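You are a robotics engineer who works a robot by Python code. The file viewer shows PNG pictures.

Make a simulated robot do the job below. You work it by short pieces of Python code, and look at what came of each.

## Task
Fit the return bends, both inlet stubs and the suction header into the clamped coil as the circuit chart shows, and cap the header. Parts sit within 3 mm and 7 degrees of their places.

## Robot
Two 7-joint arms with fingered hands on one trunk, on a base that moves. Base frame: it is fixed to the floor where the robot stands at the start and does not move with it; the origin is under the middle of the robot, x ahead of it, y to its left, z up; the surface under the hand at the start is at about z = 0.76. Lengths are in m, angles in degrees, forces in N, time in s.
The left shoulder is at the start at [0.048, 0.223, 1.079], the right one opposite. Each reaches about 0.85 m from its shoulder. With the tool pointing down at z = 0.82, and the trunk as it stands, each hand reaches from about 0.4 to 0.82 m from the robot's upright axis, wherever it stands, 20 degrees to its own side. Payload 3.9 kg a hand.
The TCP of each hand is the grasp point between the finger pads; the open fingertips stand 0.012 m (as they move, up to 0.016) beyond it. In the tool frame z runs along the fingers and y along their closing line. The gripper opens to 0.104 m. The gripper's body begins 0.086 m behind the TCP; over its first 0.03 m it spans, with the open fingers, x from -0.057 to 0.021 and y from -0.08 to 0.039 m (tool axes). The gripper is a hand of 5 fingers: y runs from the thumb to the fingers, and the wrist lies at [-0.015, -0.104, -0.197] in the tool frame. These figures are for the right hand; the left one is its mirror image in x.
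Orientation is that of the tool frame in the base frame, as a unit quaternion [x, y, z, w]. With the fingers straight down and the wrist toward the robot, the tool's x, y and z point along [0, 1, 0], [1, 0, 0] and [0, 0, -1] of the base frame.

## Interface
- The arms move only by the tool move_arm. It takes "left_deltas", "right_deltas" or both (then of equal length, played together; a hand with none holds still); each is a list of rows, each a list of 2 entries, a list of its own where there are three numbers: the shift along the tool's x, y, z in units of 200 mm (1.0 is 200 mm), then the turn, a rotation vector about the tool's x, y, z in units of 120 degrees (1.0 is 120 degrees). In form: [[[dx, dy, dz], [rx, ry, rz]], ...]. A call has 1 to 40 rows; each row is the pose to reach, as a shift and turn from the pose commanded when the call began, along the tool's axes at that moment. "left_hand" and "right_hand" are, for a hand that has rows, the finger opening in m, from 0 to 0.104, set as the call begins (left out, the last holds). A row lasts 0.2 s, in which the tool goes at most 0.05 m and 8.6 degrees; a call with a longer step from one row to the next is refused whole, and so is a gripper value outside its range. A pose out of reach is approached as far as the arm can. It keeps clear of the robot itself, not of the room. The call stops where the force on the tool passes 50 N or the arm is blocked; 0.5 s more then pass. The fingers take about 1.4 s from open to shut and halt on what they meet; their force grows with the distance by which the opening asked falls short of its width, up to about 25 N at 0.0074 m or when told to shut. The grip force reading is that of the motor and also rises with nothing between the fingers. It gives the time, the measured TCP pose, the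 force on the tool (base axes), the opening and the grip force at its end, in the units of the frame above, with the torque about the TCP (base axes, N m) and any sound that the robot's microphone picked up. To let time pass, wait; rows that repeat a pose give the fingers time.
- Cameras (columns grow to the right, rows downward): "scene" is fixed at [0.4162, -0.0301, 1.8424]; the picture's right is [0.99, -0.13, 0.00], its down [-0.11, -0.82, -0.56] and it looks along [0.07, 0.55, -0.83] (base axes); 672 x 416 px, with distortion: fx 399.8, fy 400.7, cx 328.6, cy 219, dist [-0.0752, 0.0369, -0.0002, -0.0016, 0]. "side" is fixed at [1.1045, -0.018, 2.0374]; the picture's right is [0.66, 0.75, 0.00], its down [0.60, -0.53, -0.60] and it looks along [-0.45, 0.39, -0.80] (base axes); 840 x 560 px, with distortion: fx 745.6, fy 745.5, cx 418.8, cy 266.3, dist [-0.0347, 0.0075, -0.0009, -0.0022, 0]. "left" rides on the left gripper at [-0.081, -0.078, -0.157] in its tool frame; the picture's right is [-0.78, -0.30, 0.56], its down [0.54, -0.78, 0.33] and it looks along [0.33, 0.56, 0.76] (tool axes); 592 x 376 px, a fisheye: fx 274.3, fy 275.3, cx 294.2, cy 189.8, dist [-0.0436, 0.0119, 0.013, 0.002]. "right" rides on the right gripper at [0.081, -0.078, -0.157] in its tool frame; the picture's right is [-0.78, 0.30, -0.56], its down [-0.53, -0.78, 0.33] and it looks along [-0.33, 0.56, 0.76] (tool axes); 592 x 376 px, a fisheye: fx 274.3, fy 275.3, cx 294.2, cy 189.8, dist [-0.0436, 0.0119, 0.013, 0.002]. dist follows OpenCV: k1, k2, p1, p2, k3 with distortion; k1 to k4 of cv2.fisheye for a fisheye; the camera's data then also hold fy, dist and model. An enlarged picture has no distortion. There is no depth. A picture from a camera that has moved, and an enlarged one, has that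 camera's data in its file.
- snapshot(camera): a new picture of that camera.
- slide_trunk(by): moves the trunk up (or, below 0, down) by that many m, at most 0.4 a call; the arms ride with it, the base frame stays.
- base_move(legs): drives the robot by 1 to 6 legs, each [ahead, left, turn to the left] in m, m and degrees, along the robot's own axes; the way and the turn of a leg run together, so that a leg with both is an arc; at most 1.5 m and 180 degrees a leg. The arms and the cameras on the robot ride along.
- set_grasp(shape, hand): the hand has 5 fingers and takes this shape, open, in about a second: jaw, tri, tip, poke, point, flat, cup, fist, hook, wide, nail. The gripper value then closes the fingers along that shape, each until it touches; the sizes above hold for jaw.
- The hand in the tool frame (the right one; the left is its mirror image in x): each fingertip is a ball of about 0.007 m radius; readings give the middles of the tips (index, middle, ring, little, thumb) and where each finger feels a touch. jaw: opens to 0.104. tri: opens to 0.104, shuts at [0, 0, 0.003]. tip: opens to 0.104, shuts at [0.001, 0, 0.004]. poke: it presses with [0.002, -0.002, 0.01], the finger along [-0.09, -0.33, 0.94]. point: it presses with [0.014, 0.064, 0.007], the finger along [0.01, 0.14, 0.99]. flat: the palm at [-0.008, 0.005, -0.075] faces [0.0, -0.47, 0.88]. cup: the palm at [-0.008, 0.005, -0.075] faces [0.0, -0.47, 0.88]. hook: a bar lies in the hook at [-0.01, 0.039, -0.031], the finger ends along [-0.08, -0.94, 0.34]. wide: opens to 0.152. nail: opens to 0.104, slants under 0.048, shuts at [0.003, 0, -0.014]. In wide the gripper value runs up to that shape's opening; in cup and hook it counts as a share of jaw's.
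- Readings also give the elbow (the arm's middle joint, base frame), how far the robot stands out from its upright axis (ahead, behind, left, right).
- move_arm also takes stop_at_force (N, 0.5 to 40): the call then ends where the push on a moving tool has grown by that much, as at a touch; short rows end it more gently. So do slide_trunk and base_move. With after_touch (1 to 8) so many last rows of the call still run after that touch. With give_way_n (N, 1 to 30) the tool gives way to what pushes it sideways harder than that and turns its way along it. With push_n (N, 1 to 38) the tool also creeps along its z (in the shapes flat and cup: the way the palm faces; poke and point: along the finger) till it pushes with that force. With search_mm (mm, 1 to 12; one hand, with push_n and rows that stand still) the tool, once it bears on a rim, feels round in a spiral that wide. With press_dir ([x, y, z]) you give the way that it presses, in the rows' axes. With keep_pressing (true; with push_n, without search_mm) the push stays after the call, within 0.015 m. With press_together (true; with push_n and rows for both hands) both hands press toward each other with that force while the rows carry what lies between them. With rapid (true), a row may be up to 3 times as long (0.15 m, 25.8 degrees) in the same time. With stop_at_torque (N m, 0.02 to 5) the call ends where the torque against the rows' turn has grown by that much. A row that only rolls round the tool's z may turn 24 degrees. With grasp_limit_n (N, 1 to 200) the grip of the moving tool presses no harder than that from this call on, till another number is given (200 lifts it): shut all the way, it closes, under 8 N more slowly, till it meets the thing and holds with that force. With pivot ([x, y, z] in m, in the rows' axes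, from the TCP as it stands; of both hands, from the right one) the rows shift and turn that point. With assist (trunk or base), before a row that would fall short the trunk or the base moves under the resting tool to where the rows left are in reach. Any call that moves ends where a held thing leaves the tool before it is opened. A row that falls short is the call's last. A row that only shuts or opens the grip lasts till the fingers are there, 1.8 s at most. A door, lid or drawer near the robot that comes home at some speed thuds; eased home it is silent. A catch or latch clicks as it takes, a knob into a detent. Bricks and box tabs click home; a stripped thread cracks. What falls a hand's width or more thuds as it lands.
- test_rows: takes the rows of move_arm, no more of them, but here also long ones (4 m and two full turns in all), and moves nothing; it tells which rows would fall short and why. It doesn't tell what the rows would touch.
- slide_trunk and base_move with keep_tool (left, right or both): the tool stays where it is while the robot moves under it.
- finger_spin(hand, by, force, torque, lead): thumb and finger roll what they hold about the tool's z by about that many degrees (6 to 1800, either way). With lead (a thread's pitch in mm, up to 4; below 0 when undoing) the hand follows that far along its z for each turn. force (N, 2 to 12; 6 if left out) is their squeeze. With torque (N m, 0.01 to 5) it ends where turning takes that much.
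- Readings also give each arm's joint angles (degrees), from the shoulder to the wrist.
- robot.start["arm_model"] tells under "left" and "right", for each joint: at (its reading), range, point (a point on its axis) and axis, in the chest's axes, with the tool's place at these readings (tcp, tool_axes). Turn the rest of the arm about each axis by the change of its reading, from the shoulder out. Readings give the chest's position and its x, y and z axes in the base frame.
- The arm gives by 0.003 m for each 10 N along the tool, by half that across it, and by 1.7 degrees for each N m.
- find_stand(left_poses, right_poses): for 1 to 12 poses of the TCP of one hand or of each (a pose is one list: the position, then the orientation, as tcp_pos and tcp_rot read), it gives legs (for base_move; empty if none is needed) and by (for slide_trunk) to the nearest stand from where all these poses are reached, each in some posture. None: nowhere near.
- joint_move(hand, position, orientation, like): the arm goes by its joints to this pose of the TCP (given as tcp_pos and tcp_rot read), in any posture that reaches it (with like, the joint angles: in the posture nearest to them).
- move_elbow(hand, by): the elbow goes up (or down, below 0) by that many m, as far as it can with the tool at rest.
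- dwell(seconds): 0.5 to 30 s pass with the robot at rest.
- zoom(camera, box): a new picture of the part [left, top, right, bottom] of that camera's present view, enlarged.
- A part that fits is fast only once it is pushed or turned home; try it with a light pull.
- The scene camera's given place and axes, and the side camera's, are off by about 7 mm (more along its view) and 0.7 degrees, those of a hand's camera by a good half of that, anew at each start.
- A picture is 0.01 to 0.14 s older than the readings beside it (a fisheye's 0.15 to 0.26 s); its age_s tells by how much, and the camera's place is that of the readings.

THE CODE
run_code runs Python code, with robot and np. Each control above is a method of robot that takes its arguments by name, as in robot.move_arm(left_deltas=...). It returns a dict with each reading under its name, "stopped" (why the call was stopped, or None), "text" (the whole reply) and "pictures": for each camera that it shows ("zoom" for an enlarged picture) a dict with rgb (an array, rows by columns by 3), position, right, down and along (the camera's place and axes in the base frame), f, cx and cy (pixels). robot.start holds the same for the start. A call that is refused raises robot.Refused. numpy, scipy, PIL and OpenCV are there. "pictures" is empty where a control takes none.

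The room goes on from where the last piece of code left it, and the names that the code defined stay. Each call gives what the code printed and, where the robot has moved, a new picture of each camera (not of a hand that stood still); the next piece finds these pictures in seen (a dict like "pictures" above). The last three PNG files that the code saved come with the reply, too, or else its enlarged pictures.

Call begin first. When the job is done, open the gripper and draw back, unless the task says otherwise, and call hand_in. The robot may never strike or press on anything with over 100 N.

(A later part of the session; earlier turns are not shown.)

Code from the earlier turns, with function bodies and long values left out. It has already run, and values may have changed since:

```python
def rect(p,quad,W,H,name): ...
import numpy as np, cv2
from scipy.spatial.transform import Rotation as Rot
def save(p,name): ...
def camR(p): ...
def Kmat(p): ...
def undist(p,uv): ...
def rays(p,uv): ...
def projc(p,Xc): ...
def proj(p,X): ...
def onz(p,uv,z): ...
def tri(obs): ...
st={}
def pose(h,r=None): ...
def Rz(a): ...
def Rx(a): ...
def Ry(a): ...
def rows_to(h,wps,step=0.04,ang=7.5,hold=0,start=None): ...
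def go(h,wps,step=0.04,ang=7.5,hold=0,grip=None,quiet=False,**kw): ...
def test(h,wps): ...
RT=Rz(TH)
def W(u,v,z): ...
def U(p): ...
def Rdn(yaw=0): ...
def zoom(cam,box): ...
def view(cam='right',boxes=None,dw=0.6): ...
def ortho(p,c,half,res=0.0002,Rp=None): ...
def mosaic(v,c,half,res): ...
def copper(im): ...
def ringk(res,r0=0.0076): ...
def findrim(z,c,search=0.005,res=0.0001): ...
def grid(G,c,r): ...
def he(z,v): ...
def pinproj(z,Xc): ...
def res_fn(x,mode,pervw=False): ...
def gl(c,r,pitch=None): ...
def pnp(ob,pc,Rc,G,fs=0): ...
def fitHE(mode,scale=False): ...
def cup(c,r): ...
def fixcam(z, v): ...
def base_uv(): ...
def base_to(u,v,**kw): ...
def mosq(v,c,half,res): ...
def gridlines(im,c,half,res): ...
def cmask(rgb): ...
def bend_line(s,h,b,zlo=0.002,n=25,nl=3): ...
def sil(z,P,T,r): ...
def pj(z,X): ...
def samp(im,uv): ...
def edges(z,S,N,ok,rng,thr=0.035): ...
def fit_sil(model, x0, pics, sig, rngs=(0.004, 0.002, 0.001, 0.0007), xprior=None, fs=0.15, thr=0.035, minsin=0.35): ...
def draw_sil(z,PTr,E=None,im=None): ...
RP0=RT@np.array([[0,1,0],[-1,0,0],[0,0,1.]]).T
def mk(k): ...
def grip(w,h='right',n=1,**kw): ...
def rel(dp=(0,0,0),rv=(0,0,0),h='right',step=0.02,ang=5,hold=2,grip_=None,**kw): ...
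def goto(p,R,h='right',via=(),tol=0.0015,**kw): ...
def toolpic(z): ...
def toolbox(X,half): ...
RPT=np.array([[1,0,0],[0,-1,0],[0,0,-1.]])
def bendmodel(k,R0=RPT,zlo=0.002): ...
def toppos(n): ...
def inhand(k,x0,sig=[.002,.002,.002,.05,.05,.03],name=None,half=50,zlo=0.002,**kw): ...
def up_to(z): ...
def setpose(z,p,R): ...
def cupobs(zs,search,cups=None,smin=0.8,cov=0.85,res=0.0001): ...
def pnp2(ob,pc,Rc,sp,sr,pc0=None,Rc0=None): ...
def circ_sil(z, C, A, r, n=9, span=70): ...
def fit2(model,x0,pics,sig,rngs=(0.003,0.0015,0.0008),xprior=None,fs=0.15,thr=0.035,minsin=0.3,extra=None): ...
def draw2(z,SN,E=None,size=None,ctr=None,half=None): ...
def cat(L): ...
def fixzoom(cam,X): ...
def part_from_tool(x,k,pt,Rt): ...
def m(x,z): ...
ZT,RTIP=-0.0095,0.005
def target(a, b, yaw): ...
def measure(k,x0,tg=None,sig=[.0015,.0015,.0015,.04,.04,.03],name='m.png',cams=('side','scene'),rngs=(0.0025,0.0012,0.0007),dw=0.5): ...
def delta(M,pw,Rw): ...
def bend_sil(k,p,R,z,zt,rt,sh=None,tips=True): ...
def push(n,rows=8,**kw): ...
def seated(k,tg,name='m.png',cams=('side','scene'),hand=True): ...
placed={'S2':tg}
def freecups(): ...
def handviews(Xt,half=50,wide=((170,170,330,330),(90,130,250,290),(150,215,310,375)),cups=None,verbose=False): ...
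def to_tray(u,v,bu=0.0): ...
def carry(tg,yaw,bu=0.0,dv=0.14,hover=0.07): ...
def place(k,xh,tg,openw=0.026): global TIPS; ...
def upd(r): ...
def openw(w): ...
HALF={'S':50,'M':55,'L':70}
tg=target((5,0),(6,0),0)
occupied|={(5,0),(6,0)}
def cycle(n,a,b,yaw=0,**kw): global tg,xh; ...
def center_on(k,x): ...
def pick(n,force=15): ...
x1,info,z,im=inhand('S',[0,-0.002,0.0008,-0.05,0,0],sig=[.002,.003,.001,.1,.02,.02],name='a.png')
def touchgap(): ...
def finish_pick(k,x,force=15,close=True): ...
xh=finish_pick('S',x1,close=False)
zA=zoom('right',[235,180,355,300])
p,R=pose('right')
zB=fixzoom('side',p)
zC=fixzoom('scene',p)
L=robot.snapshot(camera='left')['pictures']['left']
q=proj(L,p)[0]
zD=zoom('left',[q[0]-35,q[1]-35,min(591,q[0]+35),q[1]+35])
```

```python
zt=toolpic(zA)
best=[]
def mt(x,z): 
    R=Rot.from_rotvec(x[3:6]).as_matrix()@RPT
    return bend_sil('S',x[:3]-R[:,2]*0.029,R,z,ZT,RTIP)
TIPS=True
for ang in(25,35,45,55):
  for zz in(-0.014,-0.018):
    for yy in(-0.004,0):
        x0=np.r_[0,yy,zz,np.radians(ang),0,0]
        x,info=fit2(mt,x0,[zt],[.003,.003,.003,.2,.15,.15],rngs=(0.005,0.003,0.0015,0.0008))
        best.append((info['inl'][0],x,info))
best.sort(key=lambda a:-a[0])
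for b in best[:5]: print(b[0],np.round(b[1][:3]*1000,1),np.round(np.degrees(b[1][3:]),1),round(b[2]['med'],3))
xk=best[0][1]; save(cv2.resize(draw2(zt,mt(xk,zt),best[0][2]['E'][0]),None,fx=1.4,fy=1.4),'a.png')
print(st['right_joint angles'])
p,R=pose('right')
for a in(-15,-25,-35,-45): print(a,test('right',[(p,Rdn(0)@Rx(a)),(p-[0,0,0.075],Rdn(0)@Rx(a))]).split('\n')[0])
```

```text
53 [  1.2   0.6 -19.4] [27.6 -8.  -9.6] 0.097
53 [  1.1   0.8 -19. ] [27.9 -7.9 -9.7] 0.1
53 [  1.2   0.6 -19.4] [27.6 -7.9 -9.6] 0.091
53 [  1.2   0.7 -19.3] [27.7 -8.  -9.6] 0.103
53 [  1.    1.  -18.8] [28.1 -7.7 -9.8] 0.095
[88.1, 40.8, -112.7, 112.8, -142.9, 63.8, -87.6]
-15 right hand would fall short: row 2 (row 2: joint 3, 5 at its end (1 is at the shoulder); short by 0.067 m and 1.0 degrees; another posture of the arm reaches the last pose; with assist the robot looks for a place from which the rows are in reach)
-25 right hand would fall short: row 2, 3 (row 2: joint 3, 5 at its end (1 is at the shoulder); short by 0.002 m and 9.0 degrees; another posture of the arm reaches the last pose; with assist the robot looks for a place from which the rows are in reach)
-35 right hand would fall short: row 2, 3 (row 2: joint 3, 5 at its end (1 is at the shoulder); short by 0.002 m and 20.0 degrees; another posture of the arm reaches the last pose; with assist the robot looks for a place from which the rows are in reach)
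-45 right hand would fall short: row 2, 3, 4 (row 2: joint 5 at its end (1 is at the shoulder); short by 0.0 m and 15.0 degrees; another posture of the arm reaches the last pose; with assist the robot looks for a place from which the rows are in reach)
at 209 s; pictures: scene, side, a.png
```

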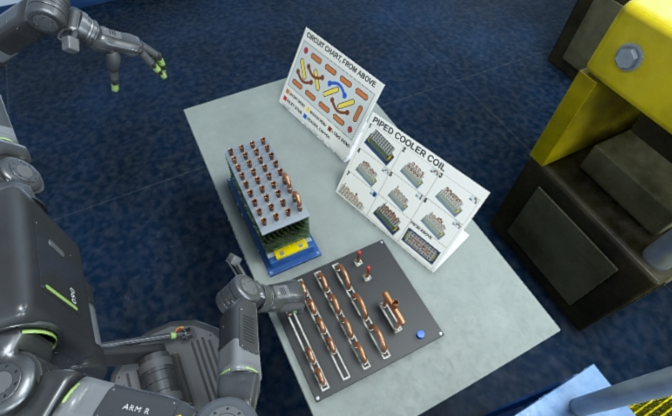

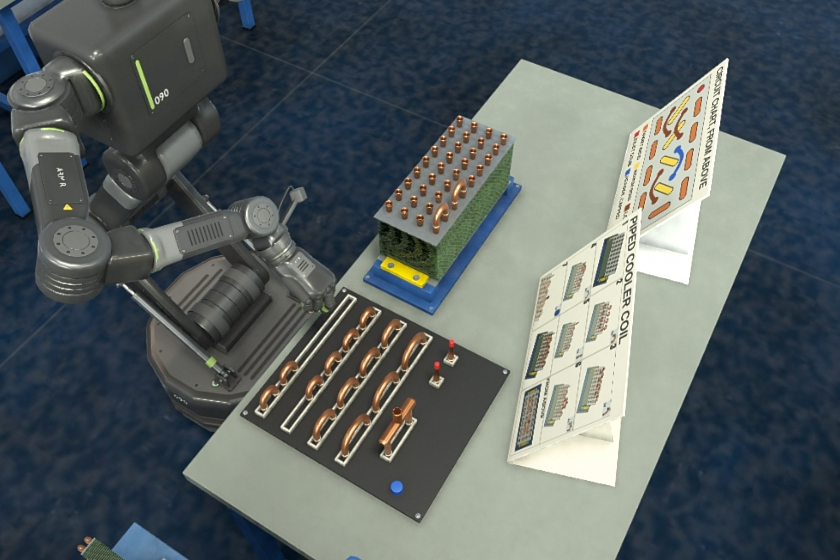

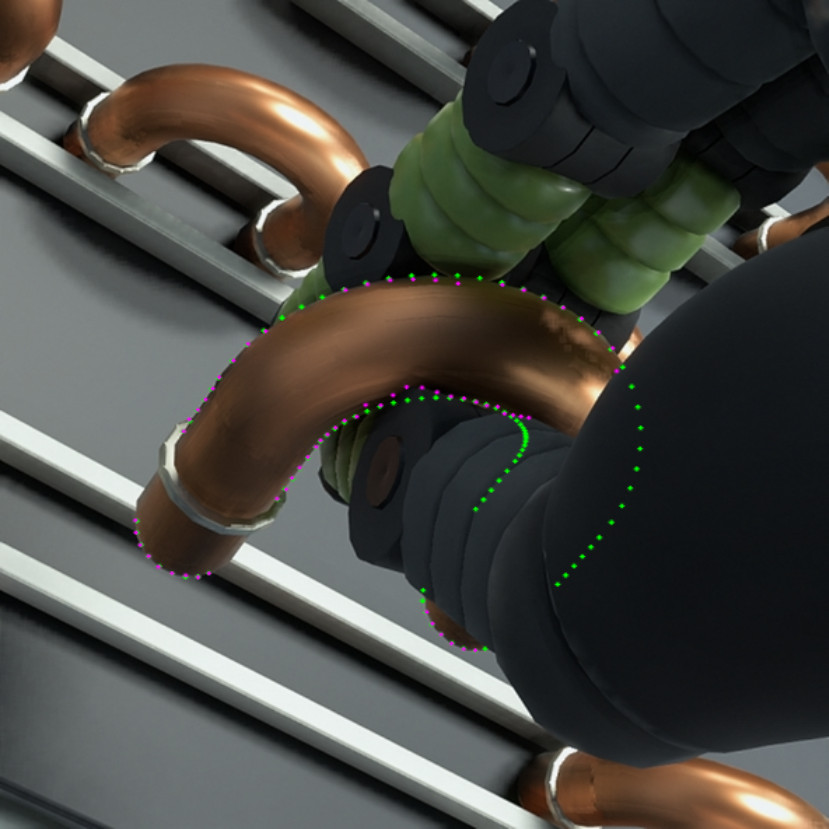

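```python
p,R=pose('right')
Rb=Rot.from_rotvec(xk[3:]).as_matrix()@RPT
Rgoal=RP0@Rb.T
print(np.degrees(Rot.from_matrix(Rdn(0).T@Rgoal).as_rotvec()))
for du in(0,0.1,0.18):
  for dv in(0,-0.1,0.08):
    for dz in(0,0.12,0.22):
        o=W(du,dv,dz)
        s=test('right',[(p+o,Rdn(0)),(p+o,Rgoal),(p+o-[0,0,0.085],Rgoal)]).split('\n')[0]
        print(du,dv,dz,s[:130])
```

```text
[-27.575    8.0434   9.5582]
0 0 0 right hand would fall short: row 3, 4 (row 3: joint 3, 5 at its end (1 is at the shoulder); short by 0.001 m and 15.0 degrees; ano
0 0 0.12 right hand would fall short: row 5 (row 5: joint 3, 5 at its end (1 is at the shoulder); short by 0.065 m and 1.0 degrees; another
0 0 0.22 every row is in reach
0 -0.1 0 right hand would fall short: row 4, 5 (row 4: joint 5 at its end (1 is at the shoulder); short by 0.001 m and 18.0 degrees; anothe
0 -0.1 0.12 right hand would fall short: row 4, 5 (row 4: joint 5 at its end (1 is at the shoulder); short by 0.0 m and 5.0 degrees; another p
0 -0.1 0.22 right hand would fall short: row 6 (row 6: joint 5 at its end (1 is at the shoulder); short by 0.018 m and 0.0 degrees; another po
0 0.08 0 right hand would fall short: row 4 (row 4: joint 3, 5 at its end (1 is at the shoulder); short by 0.063 m and 0.0 degrees; another
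0 0.08 0.12 every row is in reach
0 0.08 0.22 every row is in reach
0.1 0 0 right hand would fall short: row 3, 4 (row 3: joint 5 at its end (1 is at the shoulder); short by 0.001 m and 9.0 degrees; another
0.1 0 0.12 right hand would fall short: row 5 (row 5: joint 3, 5 at its end (1 is at the shoulder); short by 0.047 m and 0.0 degrees; another
0.1 0 0.22 every row is in reach
0.1 -0.1 0 right hand would fall short: row 4, 5 (row 4: joint 5 at its end (1 is at the shoulder); short by 0.0 m and 12.0 degrees; another 
0.1 -0.1 0.12 right hand would fall short: row 5 (row 5: joint 5 at its end (1 is at the shoulder); short by 0.082 m and 1.0 degrees; another po
0.1 -0.1 0.22 every row is in reach
0.1 0.08 0 right hand would fall short: row 5 (row 5: joint 3, 5 at its end (1 is at the shoulder); short by 0.043 m and 1.0 degrees; another
0.1 0.08 0.12 every row is in reach
0.1 0.08 0.22 every row is in reach
0.18 0 0 right hand would fall short: row 4, 5 (row 4: joint 5 at its end (1 is at the shoulder); short by 0.0 m and 6.0 degrees; another p
0.18 0 0.12 right hand would fall short: row 6 (row 6: joint 3, 5 at its end (1 is at the shoulder); short by 0.004 m and 0.0 degrees; another
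0.18 0 0.22 every row is in reach
0.18 -0.1 0 right hand would fall short: row 5, 6 (row 5: joint 5 at its end (1 is at the shoulder); short by 0.001 m and 7.0 degrees; another
0.18 -0.1 0.12 right hand would fall short: row 6 (row 6: joint 5 at its end (1 is at the shoulder); short by 0.059 m and 0.0 degrees; another po
0.18 -0.1 0.22 every row is in reach
0.18 0.08 0 every row is in reach
0.18 0.08 0.12 every row is in reach
0.18 0.08 0.22 every row is in reach
at 209 s; pictures: scene, side
```

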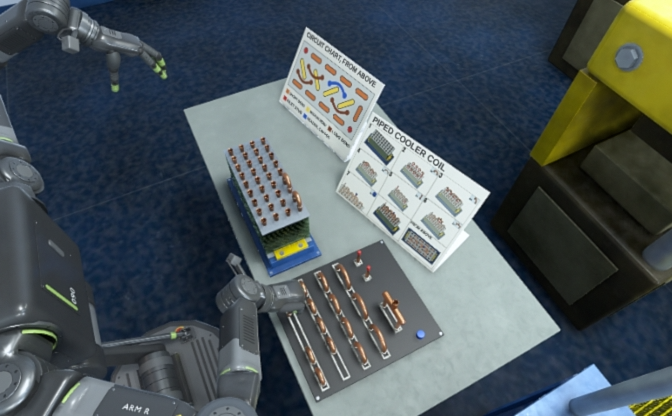

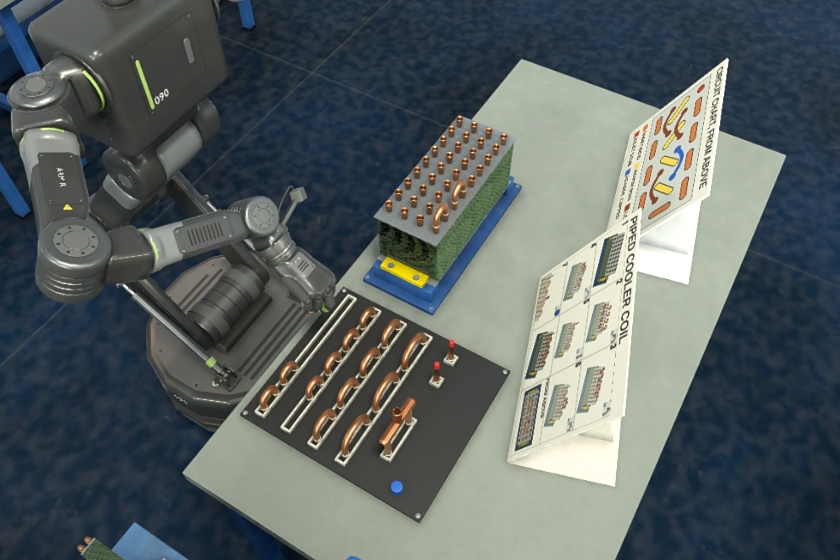

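```python
r=upd(robot.base_move(legs=[[-0.10,-0.07,0]],keep_tool='right')); print(r['stopped'],U(pose('right')[0]),st['right_joint angles'])
r=upd(robot.slide_trunk(by=-0.17,keep_tool='right')); print(r['stopped'],U(pose('right')[0]),st['right_joint angles'],U(pose('left')[0]),st['chest position'])
def hang(x0,name='a.png',sig=[.003,.003,.003,.1,.1,.1]):
    global TIPS; TIPS=True
    upd(robot.dwell(seconds=0.5))
    z=toolpic(zoom('right',[225,180,345,300]))
    x,info=fit2(mt,x0,[z],sig,rngs=(0.003,0.0015,0.0008))
    print('hang',np.round(x[:3]*1000,1),np.round(np.degrees(x[3:]),1),info['inl'],round(info['med'],3))
    save(cv2.resize(draw2(z,mt(x,z),info['E'][0]),None,fx=1.4,fy=1.4),name); return x
xk=hang(xk)
p,R=pose('right'); print(test('right',[(p,Rgoal),(p-[0,0,0.085],Rgoal)]))
```

```text
None [0.4723 0.231  0.8705] [87.7, 22.7, -110.0, 85.4, -131.8, 57.0, -96.8]
None [0.4729 0.2311 0.8719] [115.4, 30.1, -98.3, 103.4, -115.5, 75.8, -101.4] [0.2364 0.7075 1.0623] [-0.161, 0.2657, 1.0291]
hang [  1.1   0.8 -19.3] [27.7 -8.2 -9.9] [51] 0.111
every row is in reach
right fingertips at the last pose, as now bent (base frame): [[0.378, 0.376, 0.786], [0.382, 0.357, 0.784], [0.352, 0.325, 0.837], [0.349, 0.313, 0.84], [0.375, 0.366, 0.784]]
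at 216 s; pictures: scene, left, side, a.png
```

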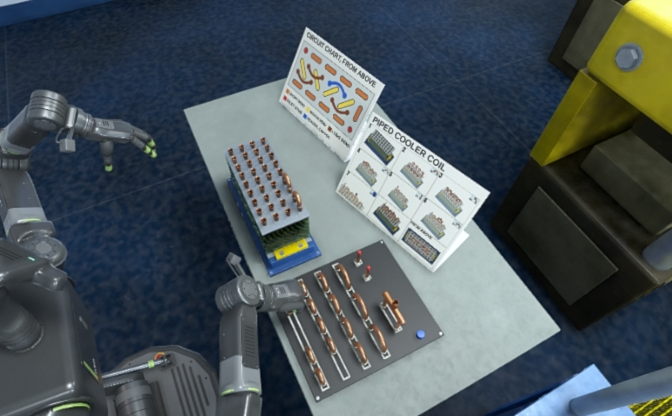

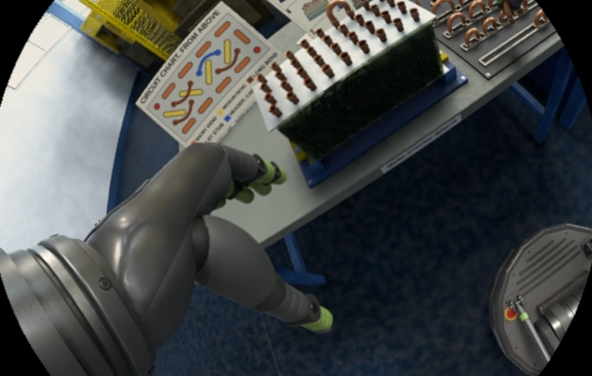

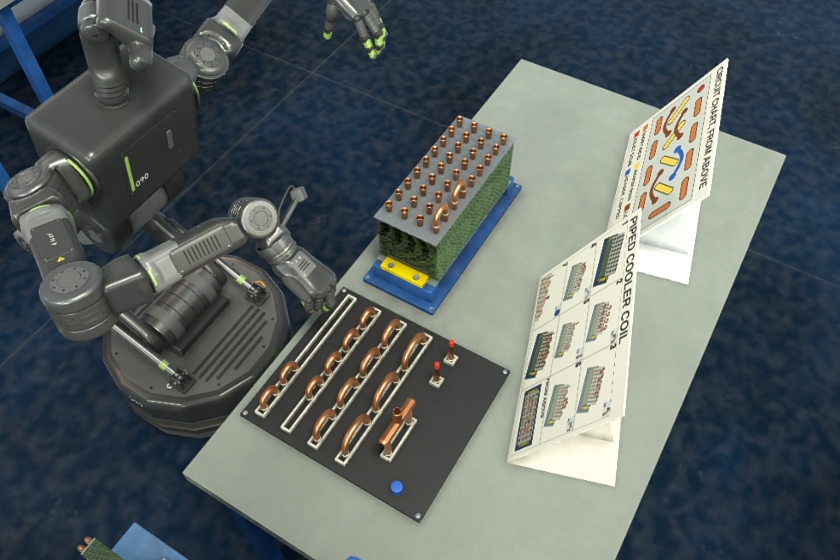

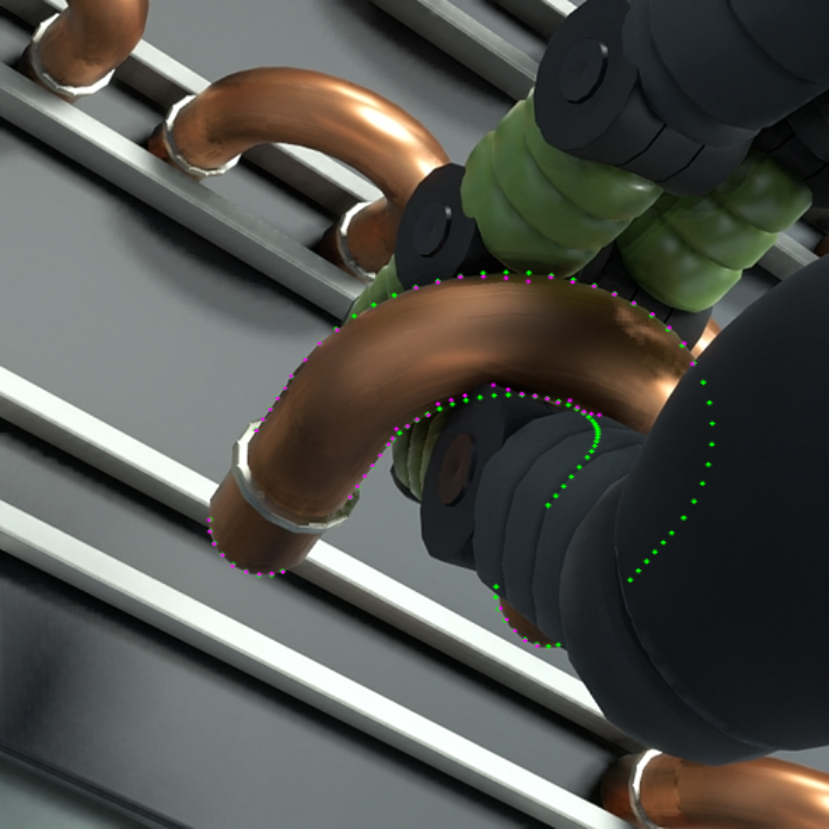

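```python
def hang_goal(xk,h,uv=(0.4732,0.215)):
    Rb=Rot.from_rotvec(xk[3:]).as_matrix()@RPT; org=xk[:3]-Rb[:,2]*0.029
    Rg=RP0@Rb.T; return W(uv[0],uv[1],0.779+h)-Rg@org,Rg
pg,Rg=hang_goal(xk,0.03); print(U(pg))
go('right',[(pg+[0,0,0.02],Rg),(pg,Rg)],step=0.006,ang=2.5,hold=2)
xk=hang(xk)
```

```text
[0.4815 0.2159 0.8206]
right pos [0.3909 0.3536 0.8205] err mm [-0.3 -0.5 -0.1] rot err [-0.1 -0.1 -0. ] F [-0.3, -0.8, 0.4] w 0.0007 gf 14.9 stop None
hang [  1.3   0.5 -19.8] [27.7 -8.4 -9.9] [56] 0.09
at 221 s; pictures: scene, right, side, a.png
```

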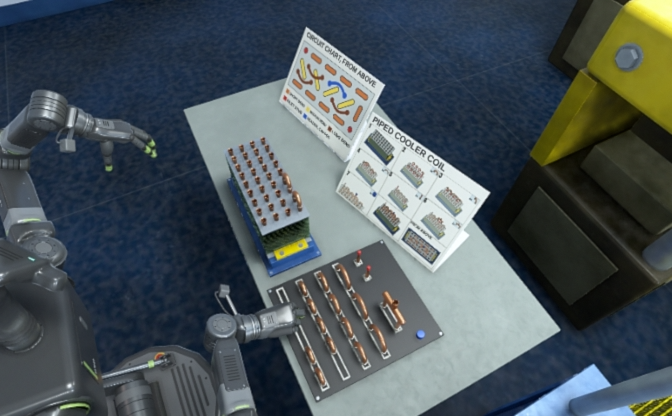

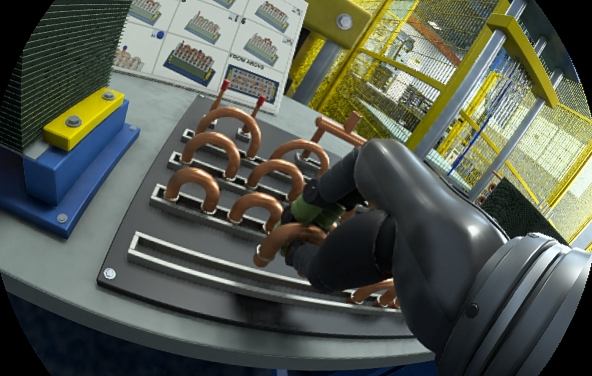

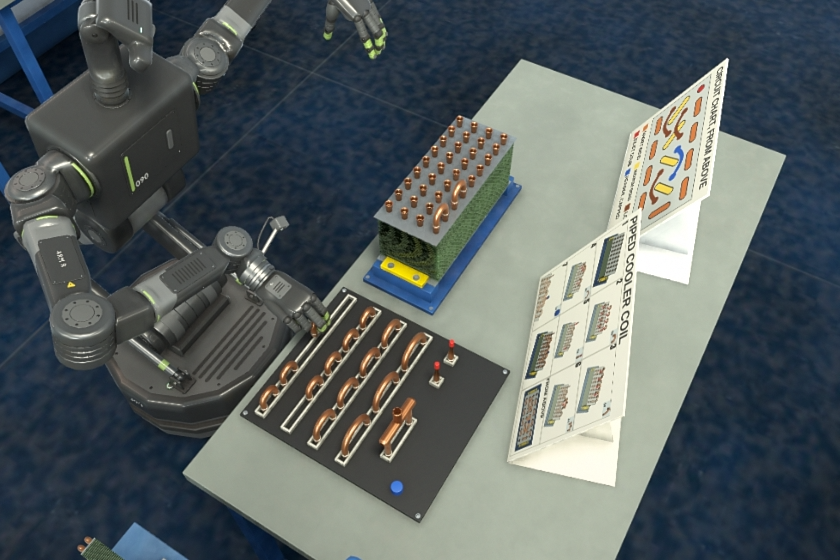

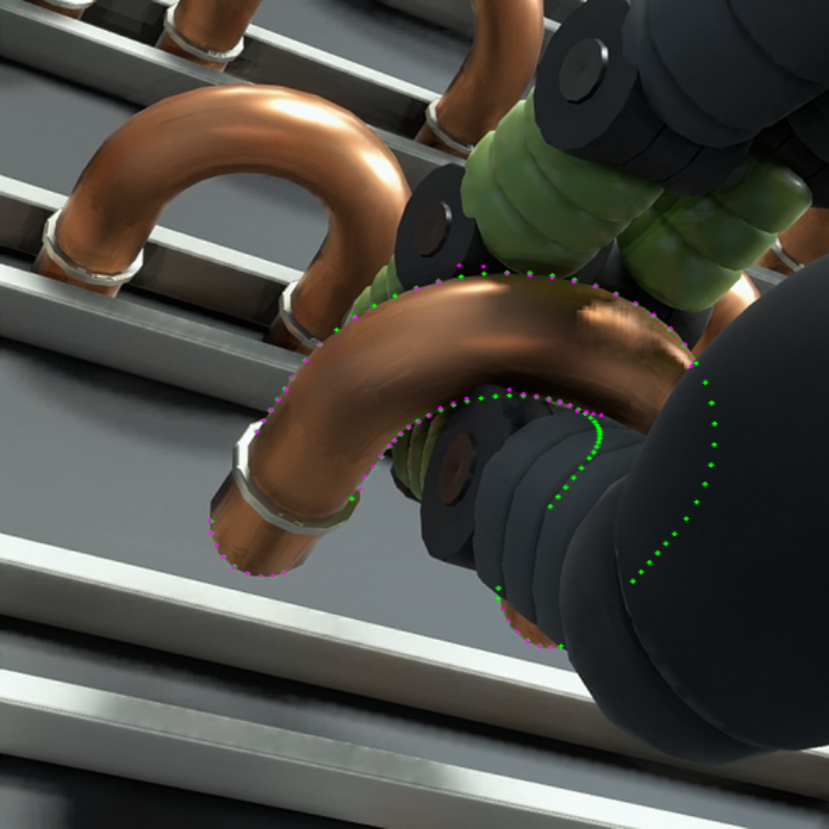

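```python
pg,Rg=hang_goal(xk,0.0125)
go('right',[(pg,Rg)],step=0.004,ang=2,hold=2)
xk=hang(xk)
def slotview():
    p,R=pose('right'); zq=fixcam(zoom('right',[215,195,335,315]),dict(p=p,R=R))
    Rb=Rot.from_rotvec(xk[3:]).as_matrix()@RPT; org=zq['tp']+zq['tR']@(xk[:3]-Rb[:,2]*0.029); Rw=zq['tR']@Rb
    tips=[org+Rw@[sg*0.0175,0,ZT] for sg in(1,-1)]; print('tips',[U(t) for t in tips])
    ims=[]
    for z in(zq,fixzoom('side',org),fixzoom('scene',org)):
        z=dict(z); im=z['rgb'].copy()
        for du in(-0.0068,0.0068):
            for v in np.arange(0.16,0.28,0.004):
                q=pj(z,W(0.4732+du,v,0.779))[0]; cv2.circle(im,(int(q[0]*8),int(q[1]*8)),6,(0,255,255),-1,cv2.LINE_AA,3)
        z['rgb']=im
        ims.append(draw2(z,bend_sil('S',org,Rw,z,ZT,RTIP),None,520,org,0.04))
    save(np.hstack(ims),'b.png')
slotview()
```

```text
right pos [0.392  0.3549 0.803 ] err mm [0.3 0.7 0.3] rot err [ 0.3  0.2 -0.1] F [0.8, 0.4, 0.5] w 0.0007 gf 14.5 stop None
hang [  1.2   0.5 -19.9] [27.9 -8.2 -9.9] [52] 0.086
tips [array([0.4734, 0.2332, 0.7823]), array([0.4734, 0.1982, 0.782 ])]
at 223 s; pictures: scene, right, side, a.png, b.png
```

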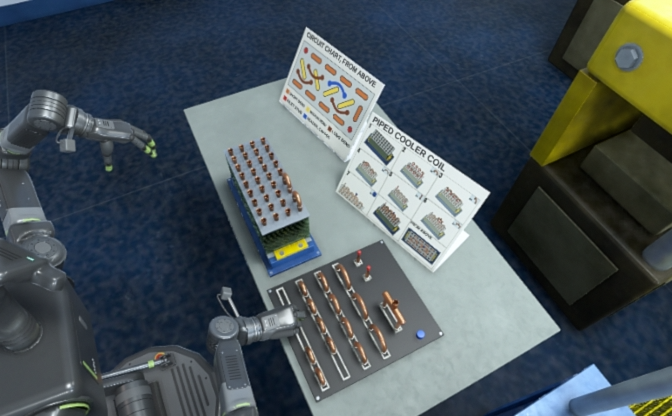

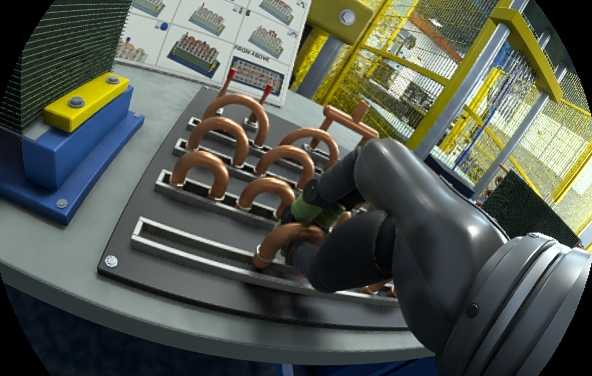

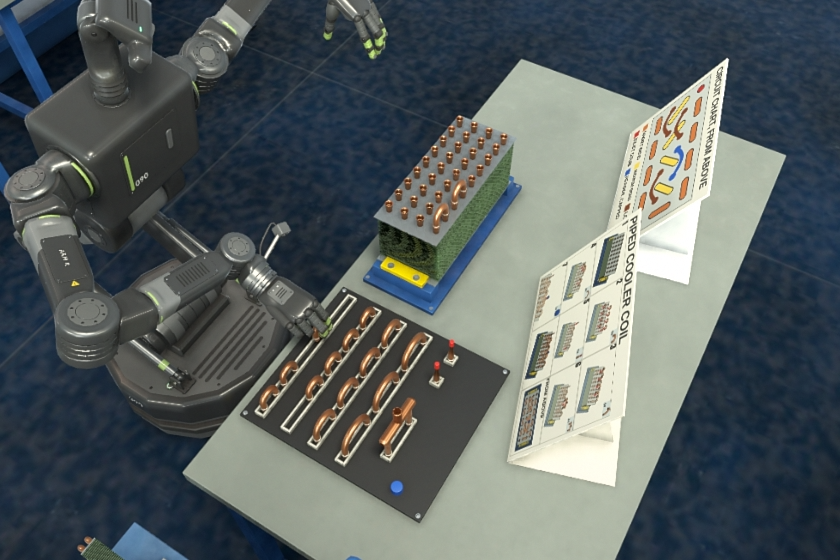

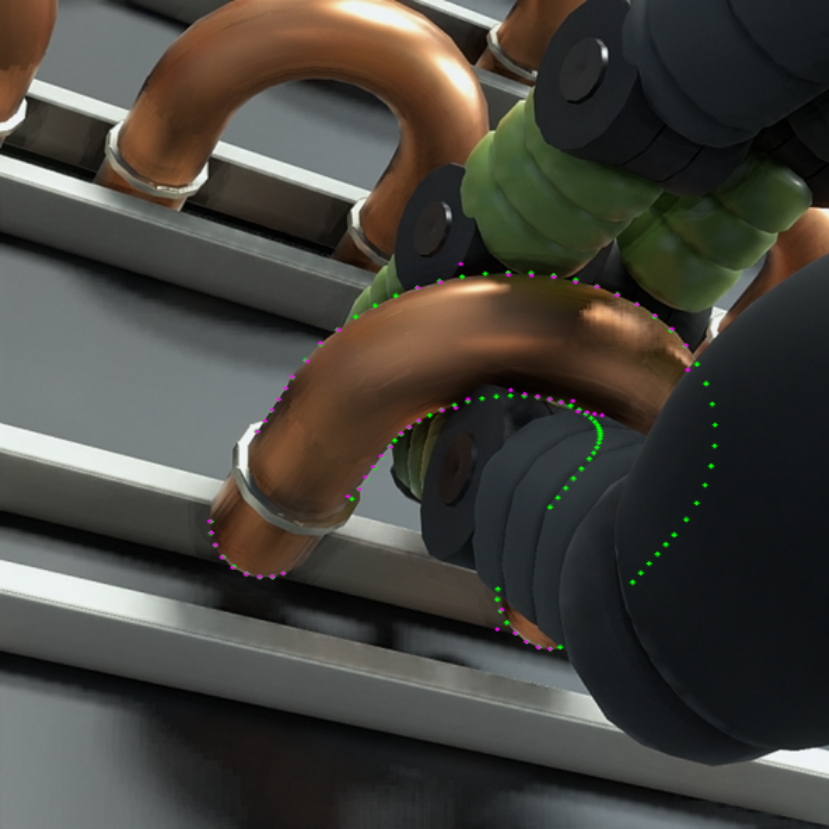

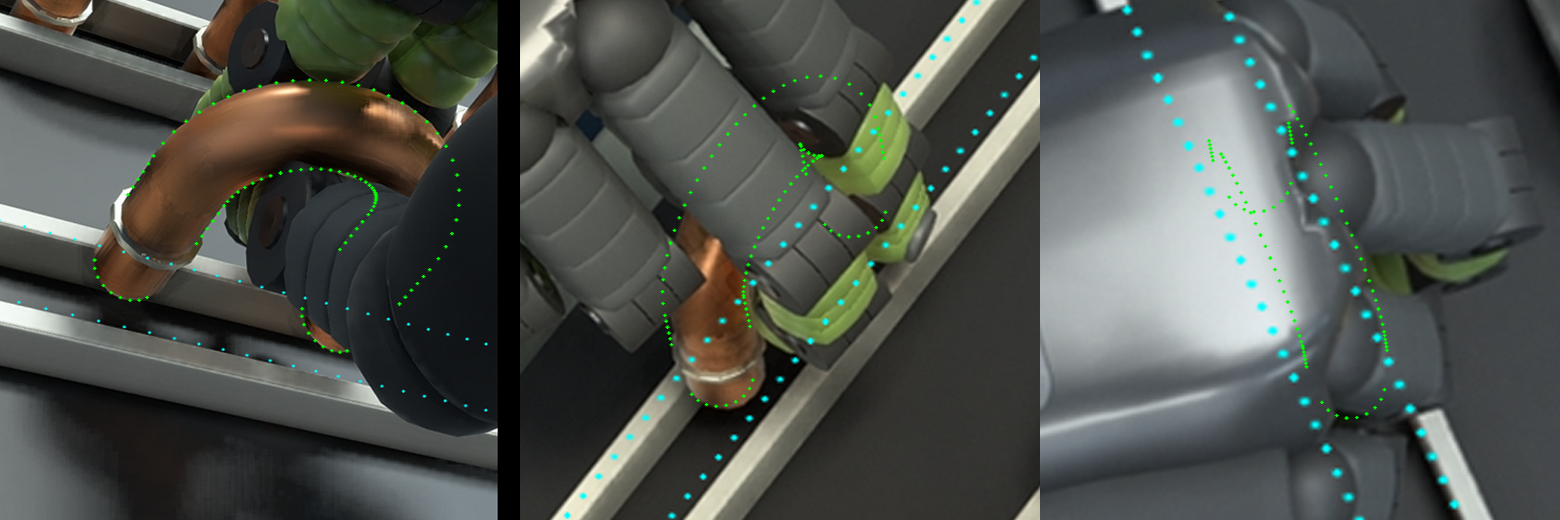

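```python
def relw(d,**kw):
    p,R=pose('right'); return rel(R.T@RT@np.array(d,float),**kw)
relw([0.0007,0,-0.005],step=0.002,stop_at_force=3); xk=hang(xk); print(st['right_mean force'])
relw([0,0,-0.005],step=0.002,stop_at_force=3); xk=hang(xk); print(st['right_mean force'])
slotview()
```

```text
hang [  1.5   0.2 -20.3] [ 27.8  -8.5 -10.2] [51] 0.078
[-0.27, -0.01, -0.25]
hang [  0.8   0.5 -20.1] [ 26.   -6.6 -11.5] [42] 0.099
[-0.26, -0.18, -0.22]
tips [array([0.4738, 0.2334, 0.7726]), array([0.4747, 0.1984, 0.7717])]
at 227 s; pictures: scene, right, side, a.png, b.png
```

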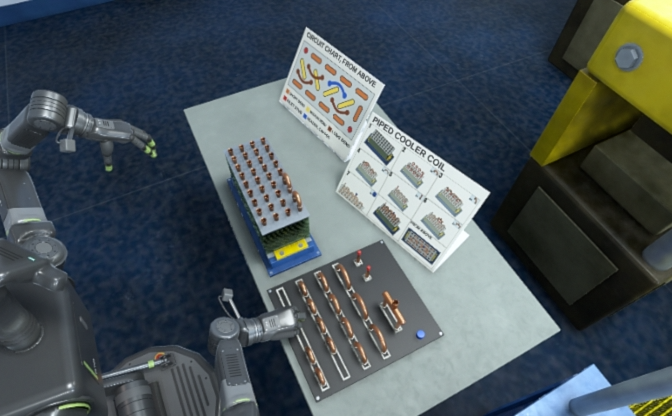

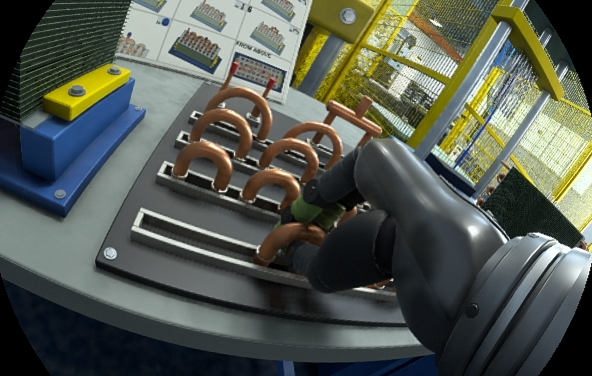

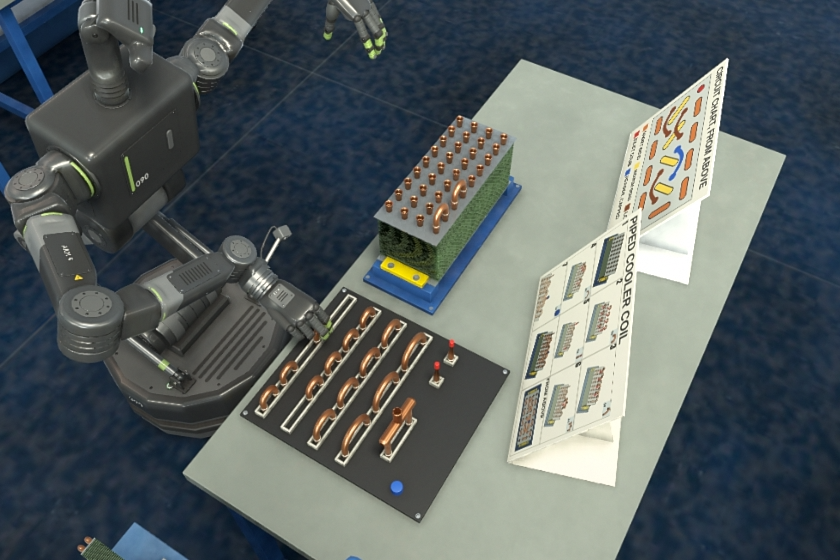

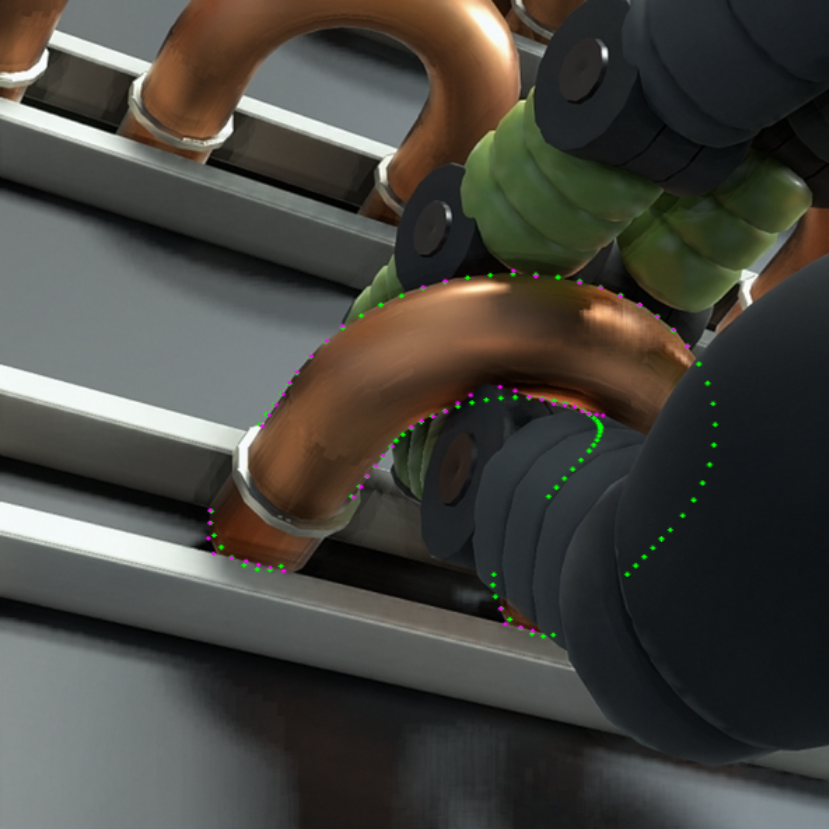

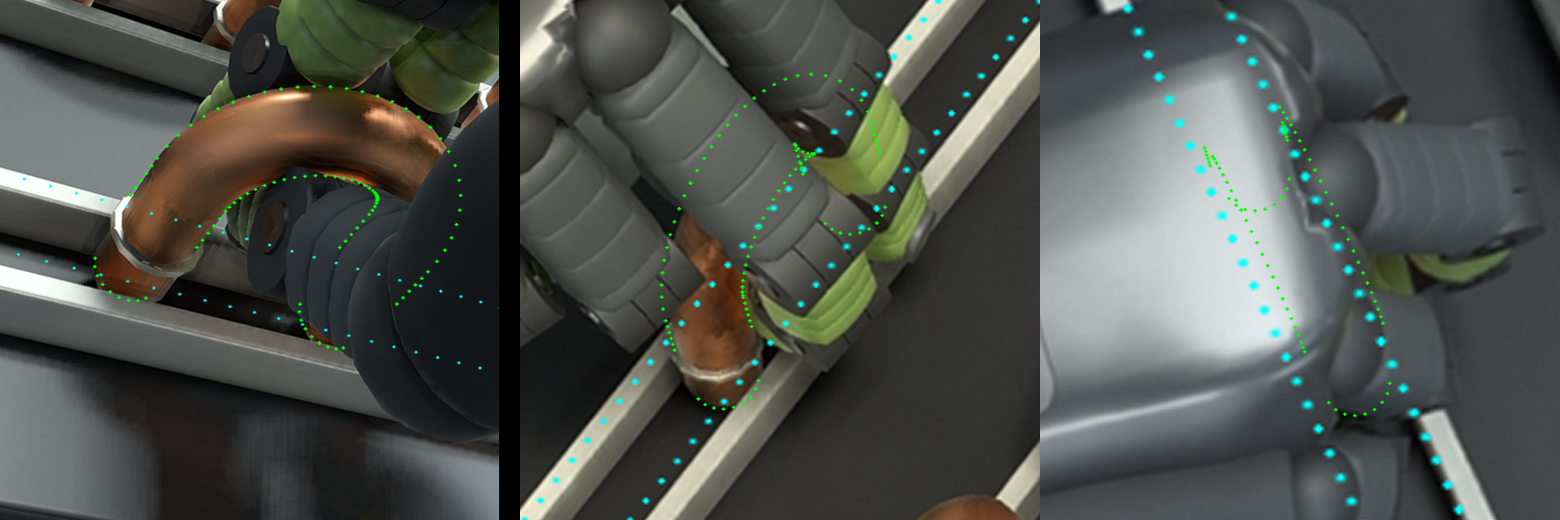

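```python
relw([0,0,-0.0025],step=0.001,stop_at_force=3); upd(robot.dwell(seconds=0.5)); print(st['right_mean force'],U(pose('right')[0]))
ims=[]
def shot(): 
    upd(robot.dwell(seconds=0.5)); ims.append(zoom('right',[225,180,345,300])['rgb']); print(st['right_gripper_width'],st['right_mean force'],st['right_touch'],U(pose('right')[0]))
shot()
grip(0.006); shot()
relw([0,0,0.003]); grip(0.013); shot()
save(np.hstack(ims),'a.png')
```

```text
[-0.22, 0.04, -0.26] [0.4836 0.2166 0.7901]
0.0007 [-0.1, -0.48, 0.05] [[0.0077, 0.0034, -0.0171], None, None, None, None] [0.4836 0.2166 0.7901]
0.0039 [1.21, -0.62, 3.41] [None, None, None, None, [-0.0048, -0.0087, 0.0102]] [0.4842 0.2161 0.7919]
0.0128 [-0.31, -0.09, -0.03] [None, None, None, None, None] [0.4824 0.2168 0.7927]
at 233 s; pictures: scene, right, side, a.png
```

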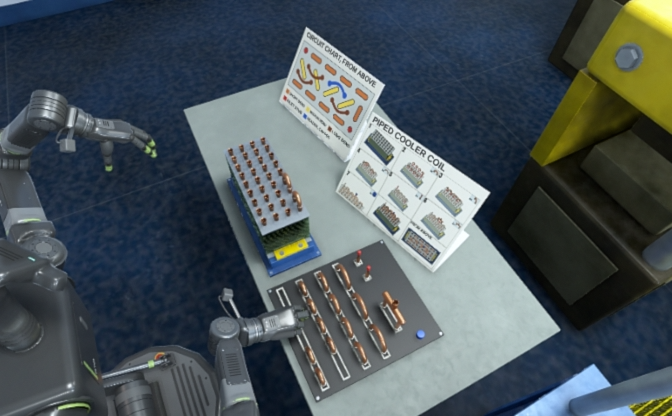

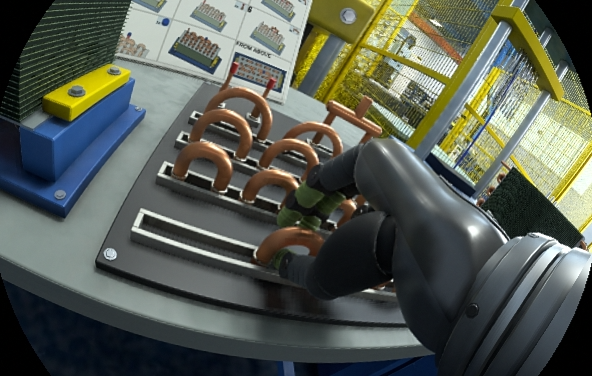

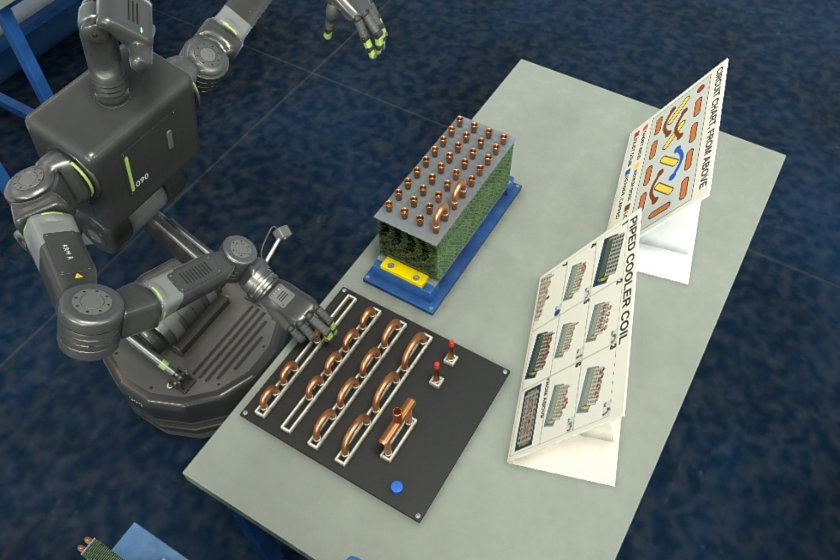

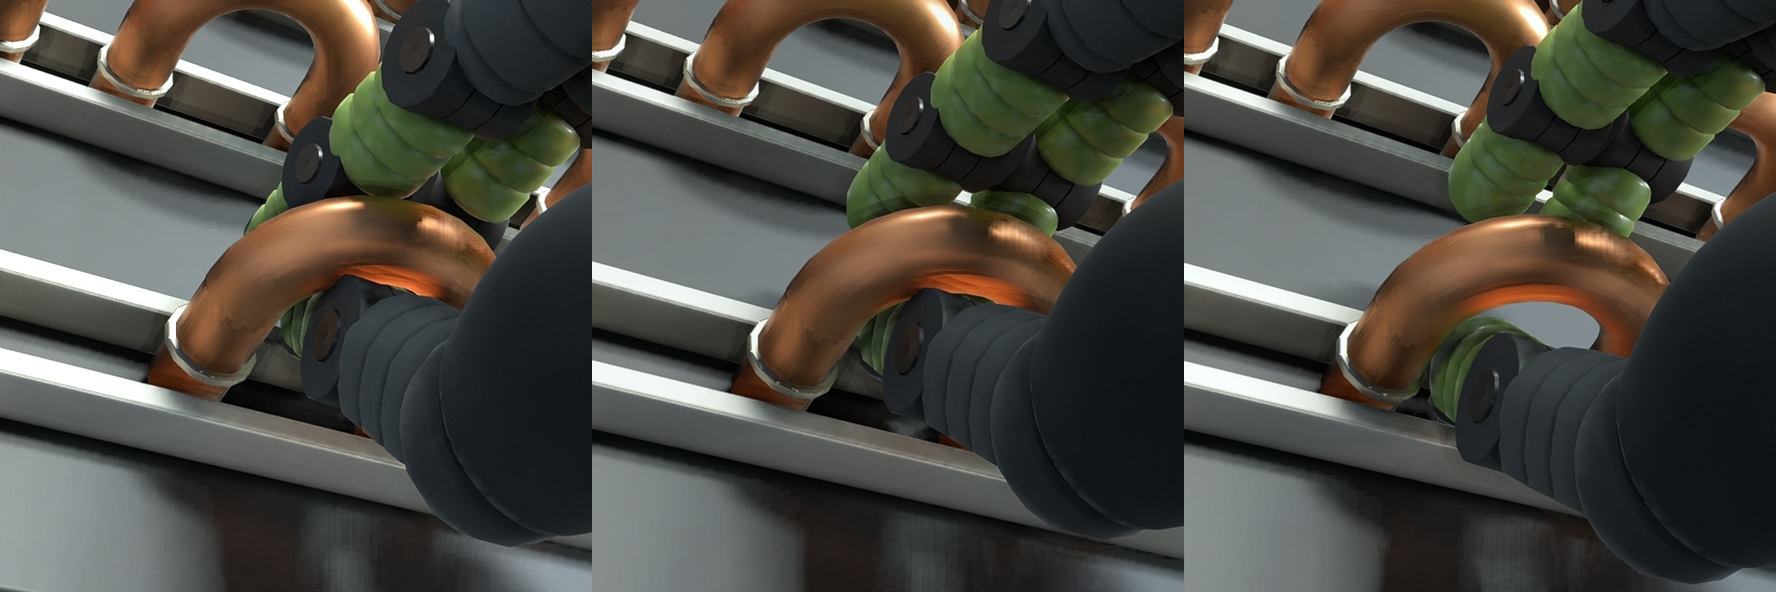

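```python
ims=[]
relw([0,0,0.004]); grip(0.021); shot()
relw([0,0,0.004]); grip(0.030); shot()
rel([0,0.002,-0.035],step=0.005,stop_at_force=2.5); shot()
save(np.hstack(ims),'a.png')
```

```text
0.0208 [-0.14, -0.3, -0.14] [None, None, None, None, None] [0.4831 0.2163 0.7961]
0.0297 [0.02, -0.31, 0.2] [None, None, None, None, None] [0.484  0.2157 0.8006]
0.0297 [-0.09, -0.12, 0.09] [None, None, None, None, None] [0.4684 0.2123 0.8339]
at 240 s; pictures: scene, right, side, a.png
```

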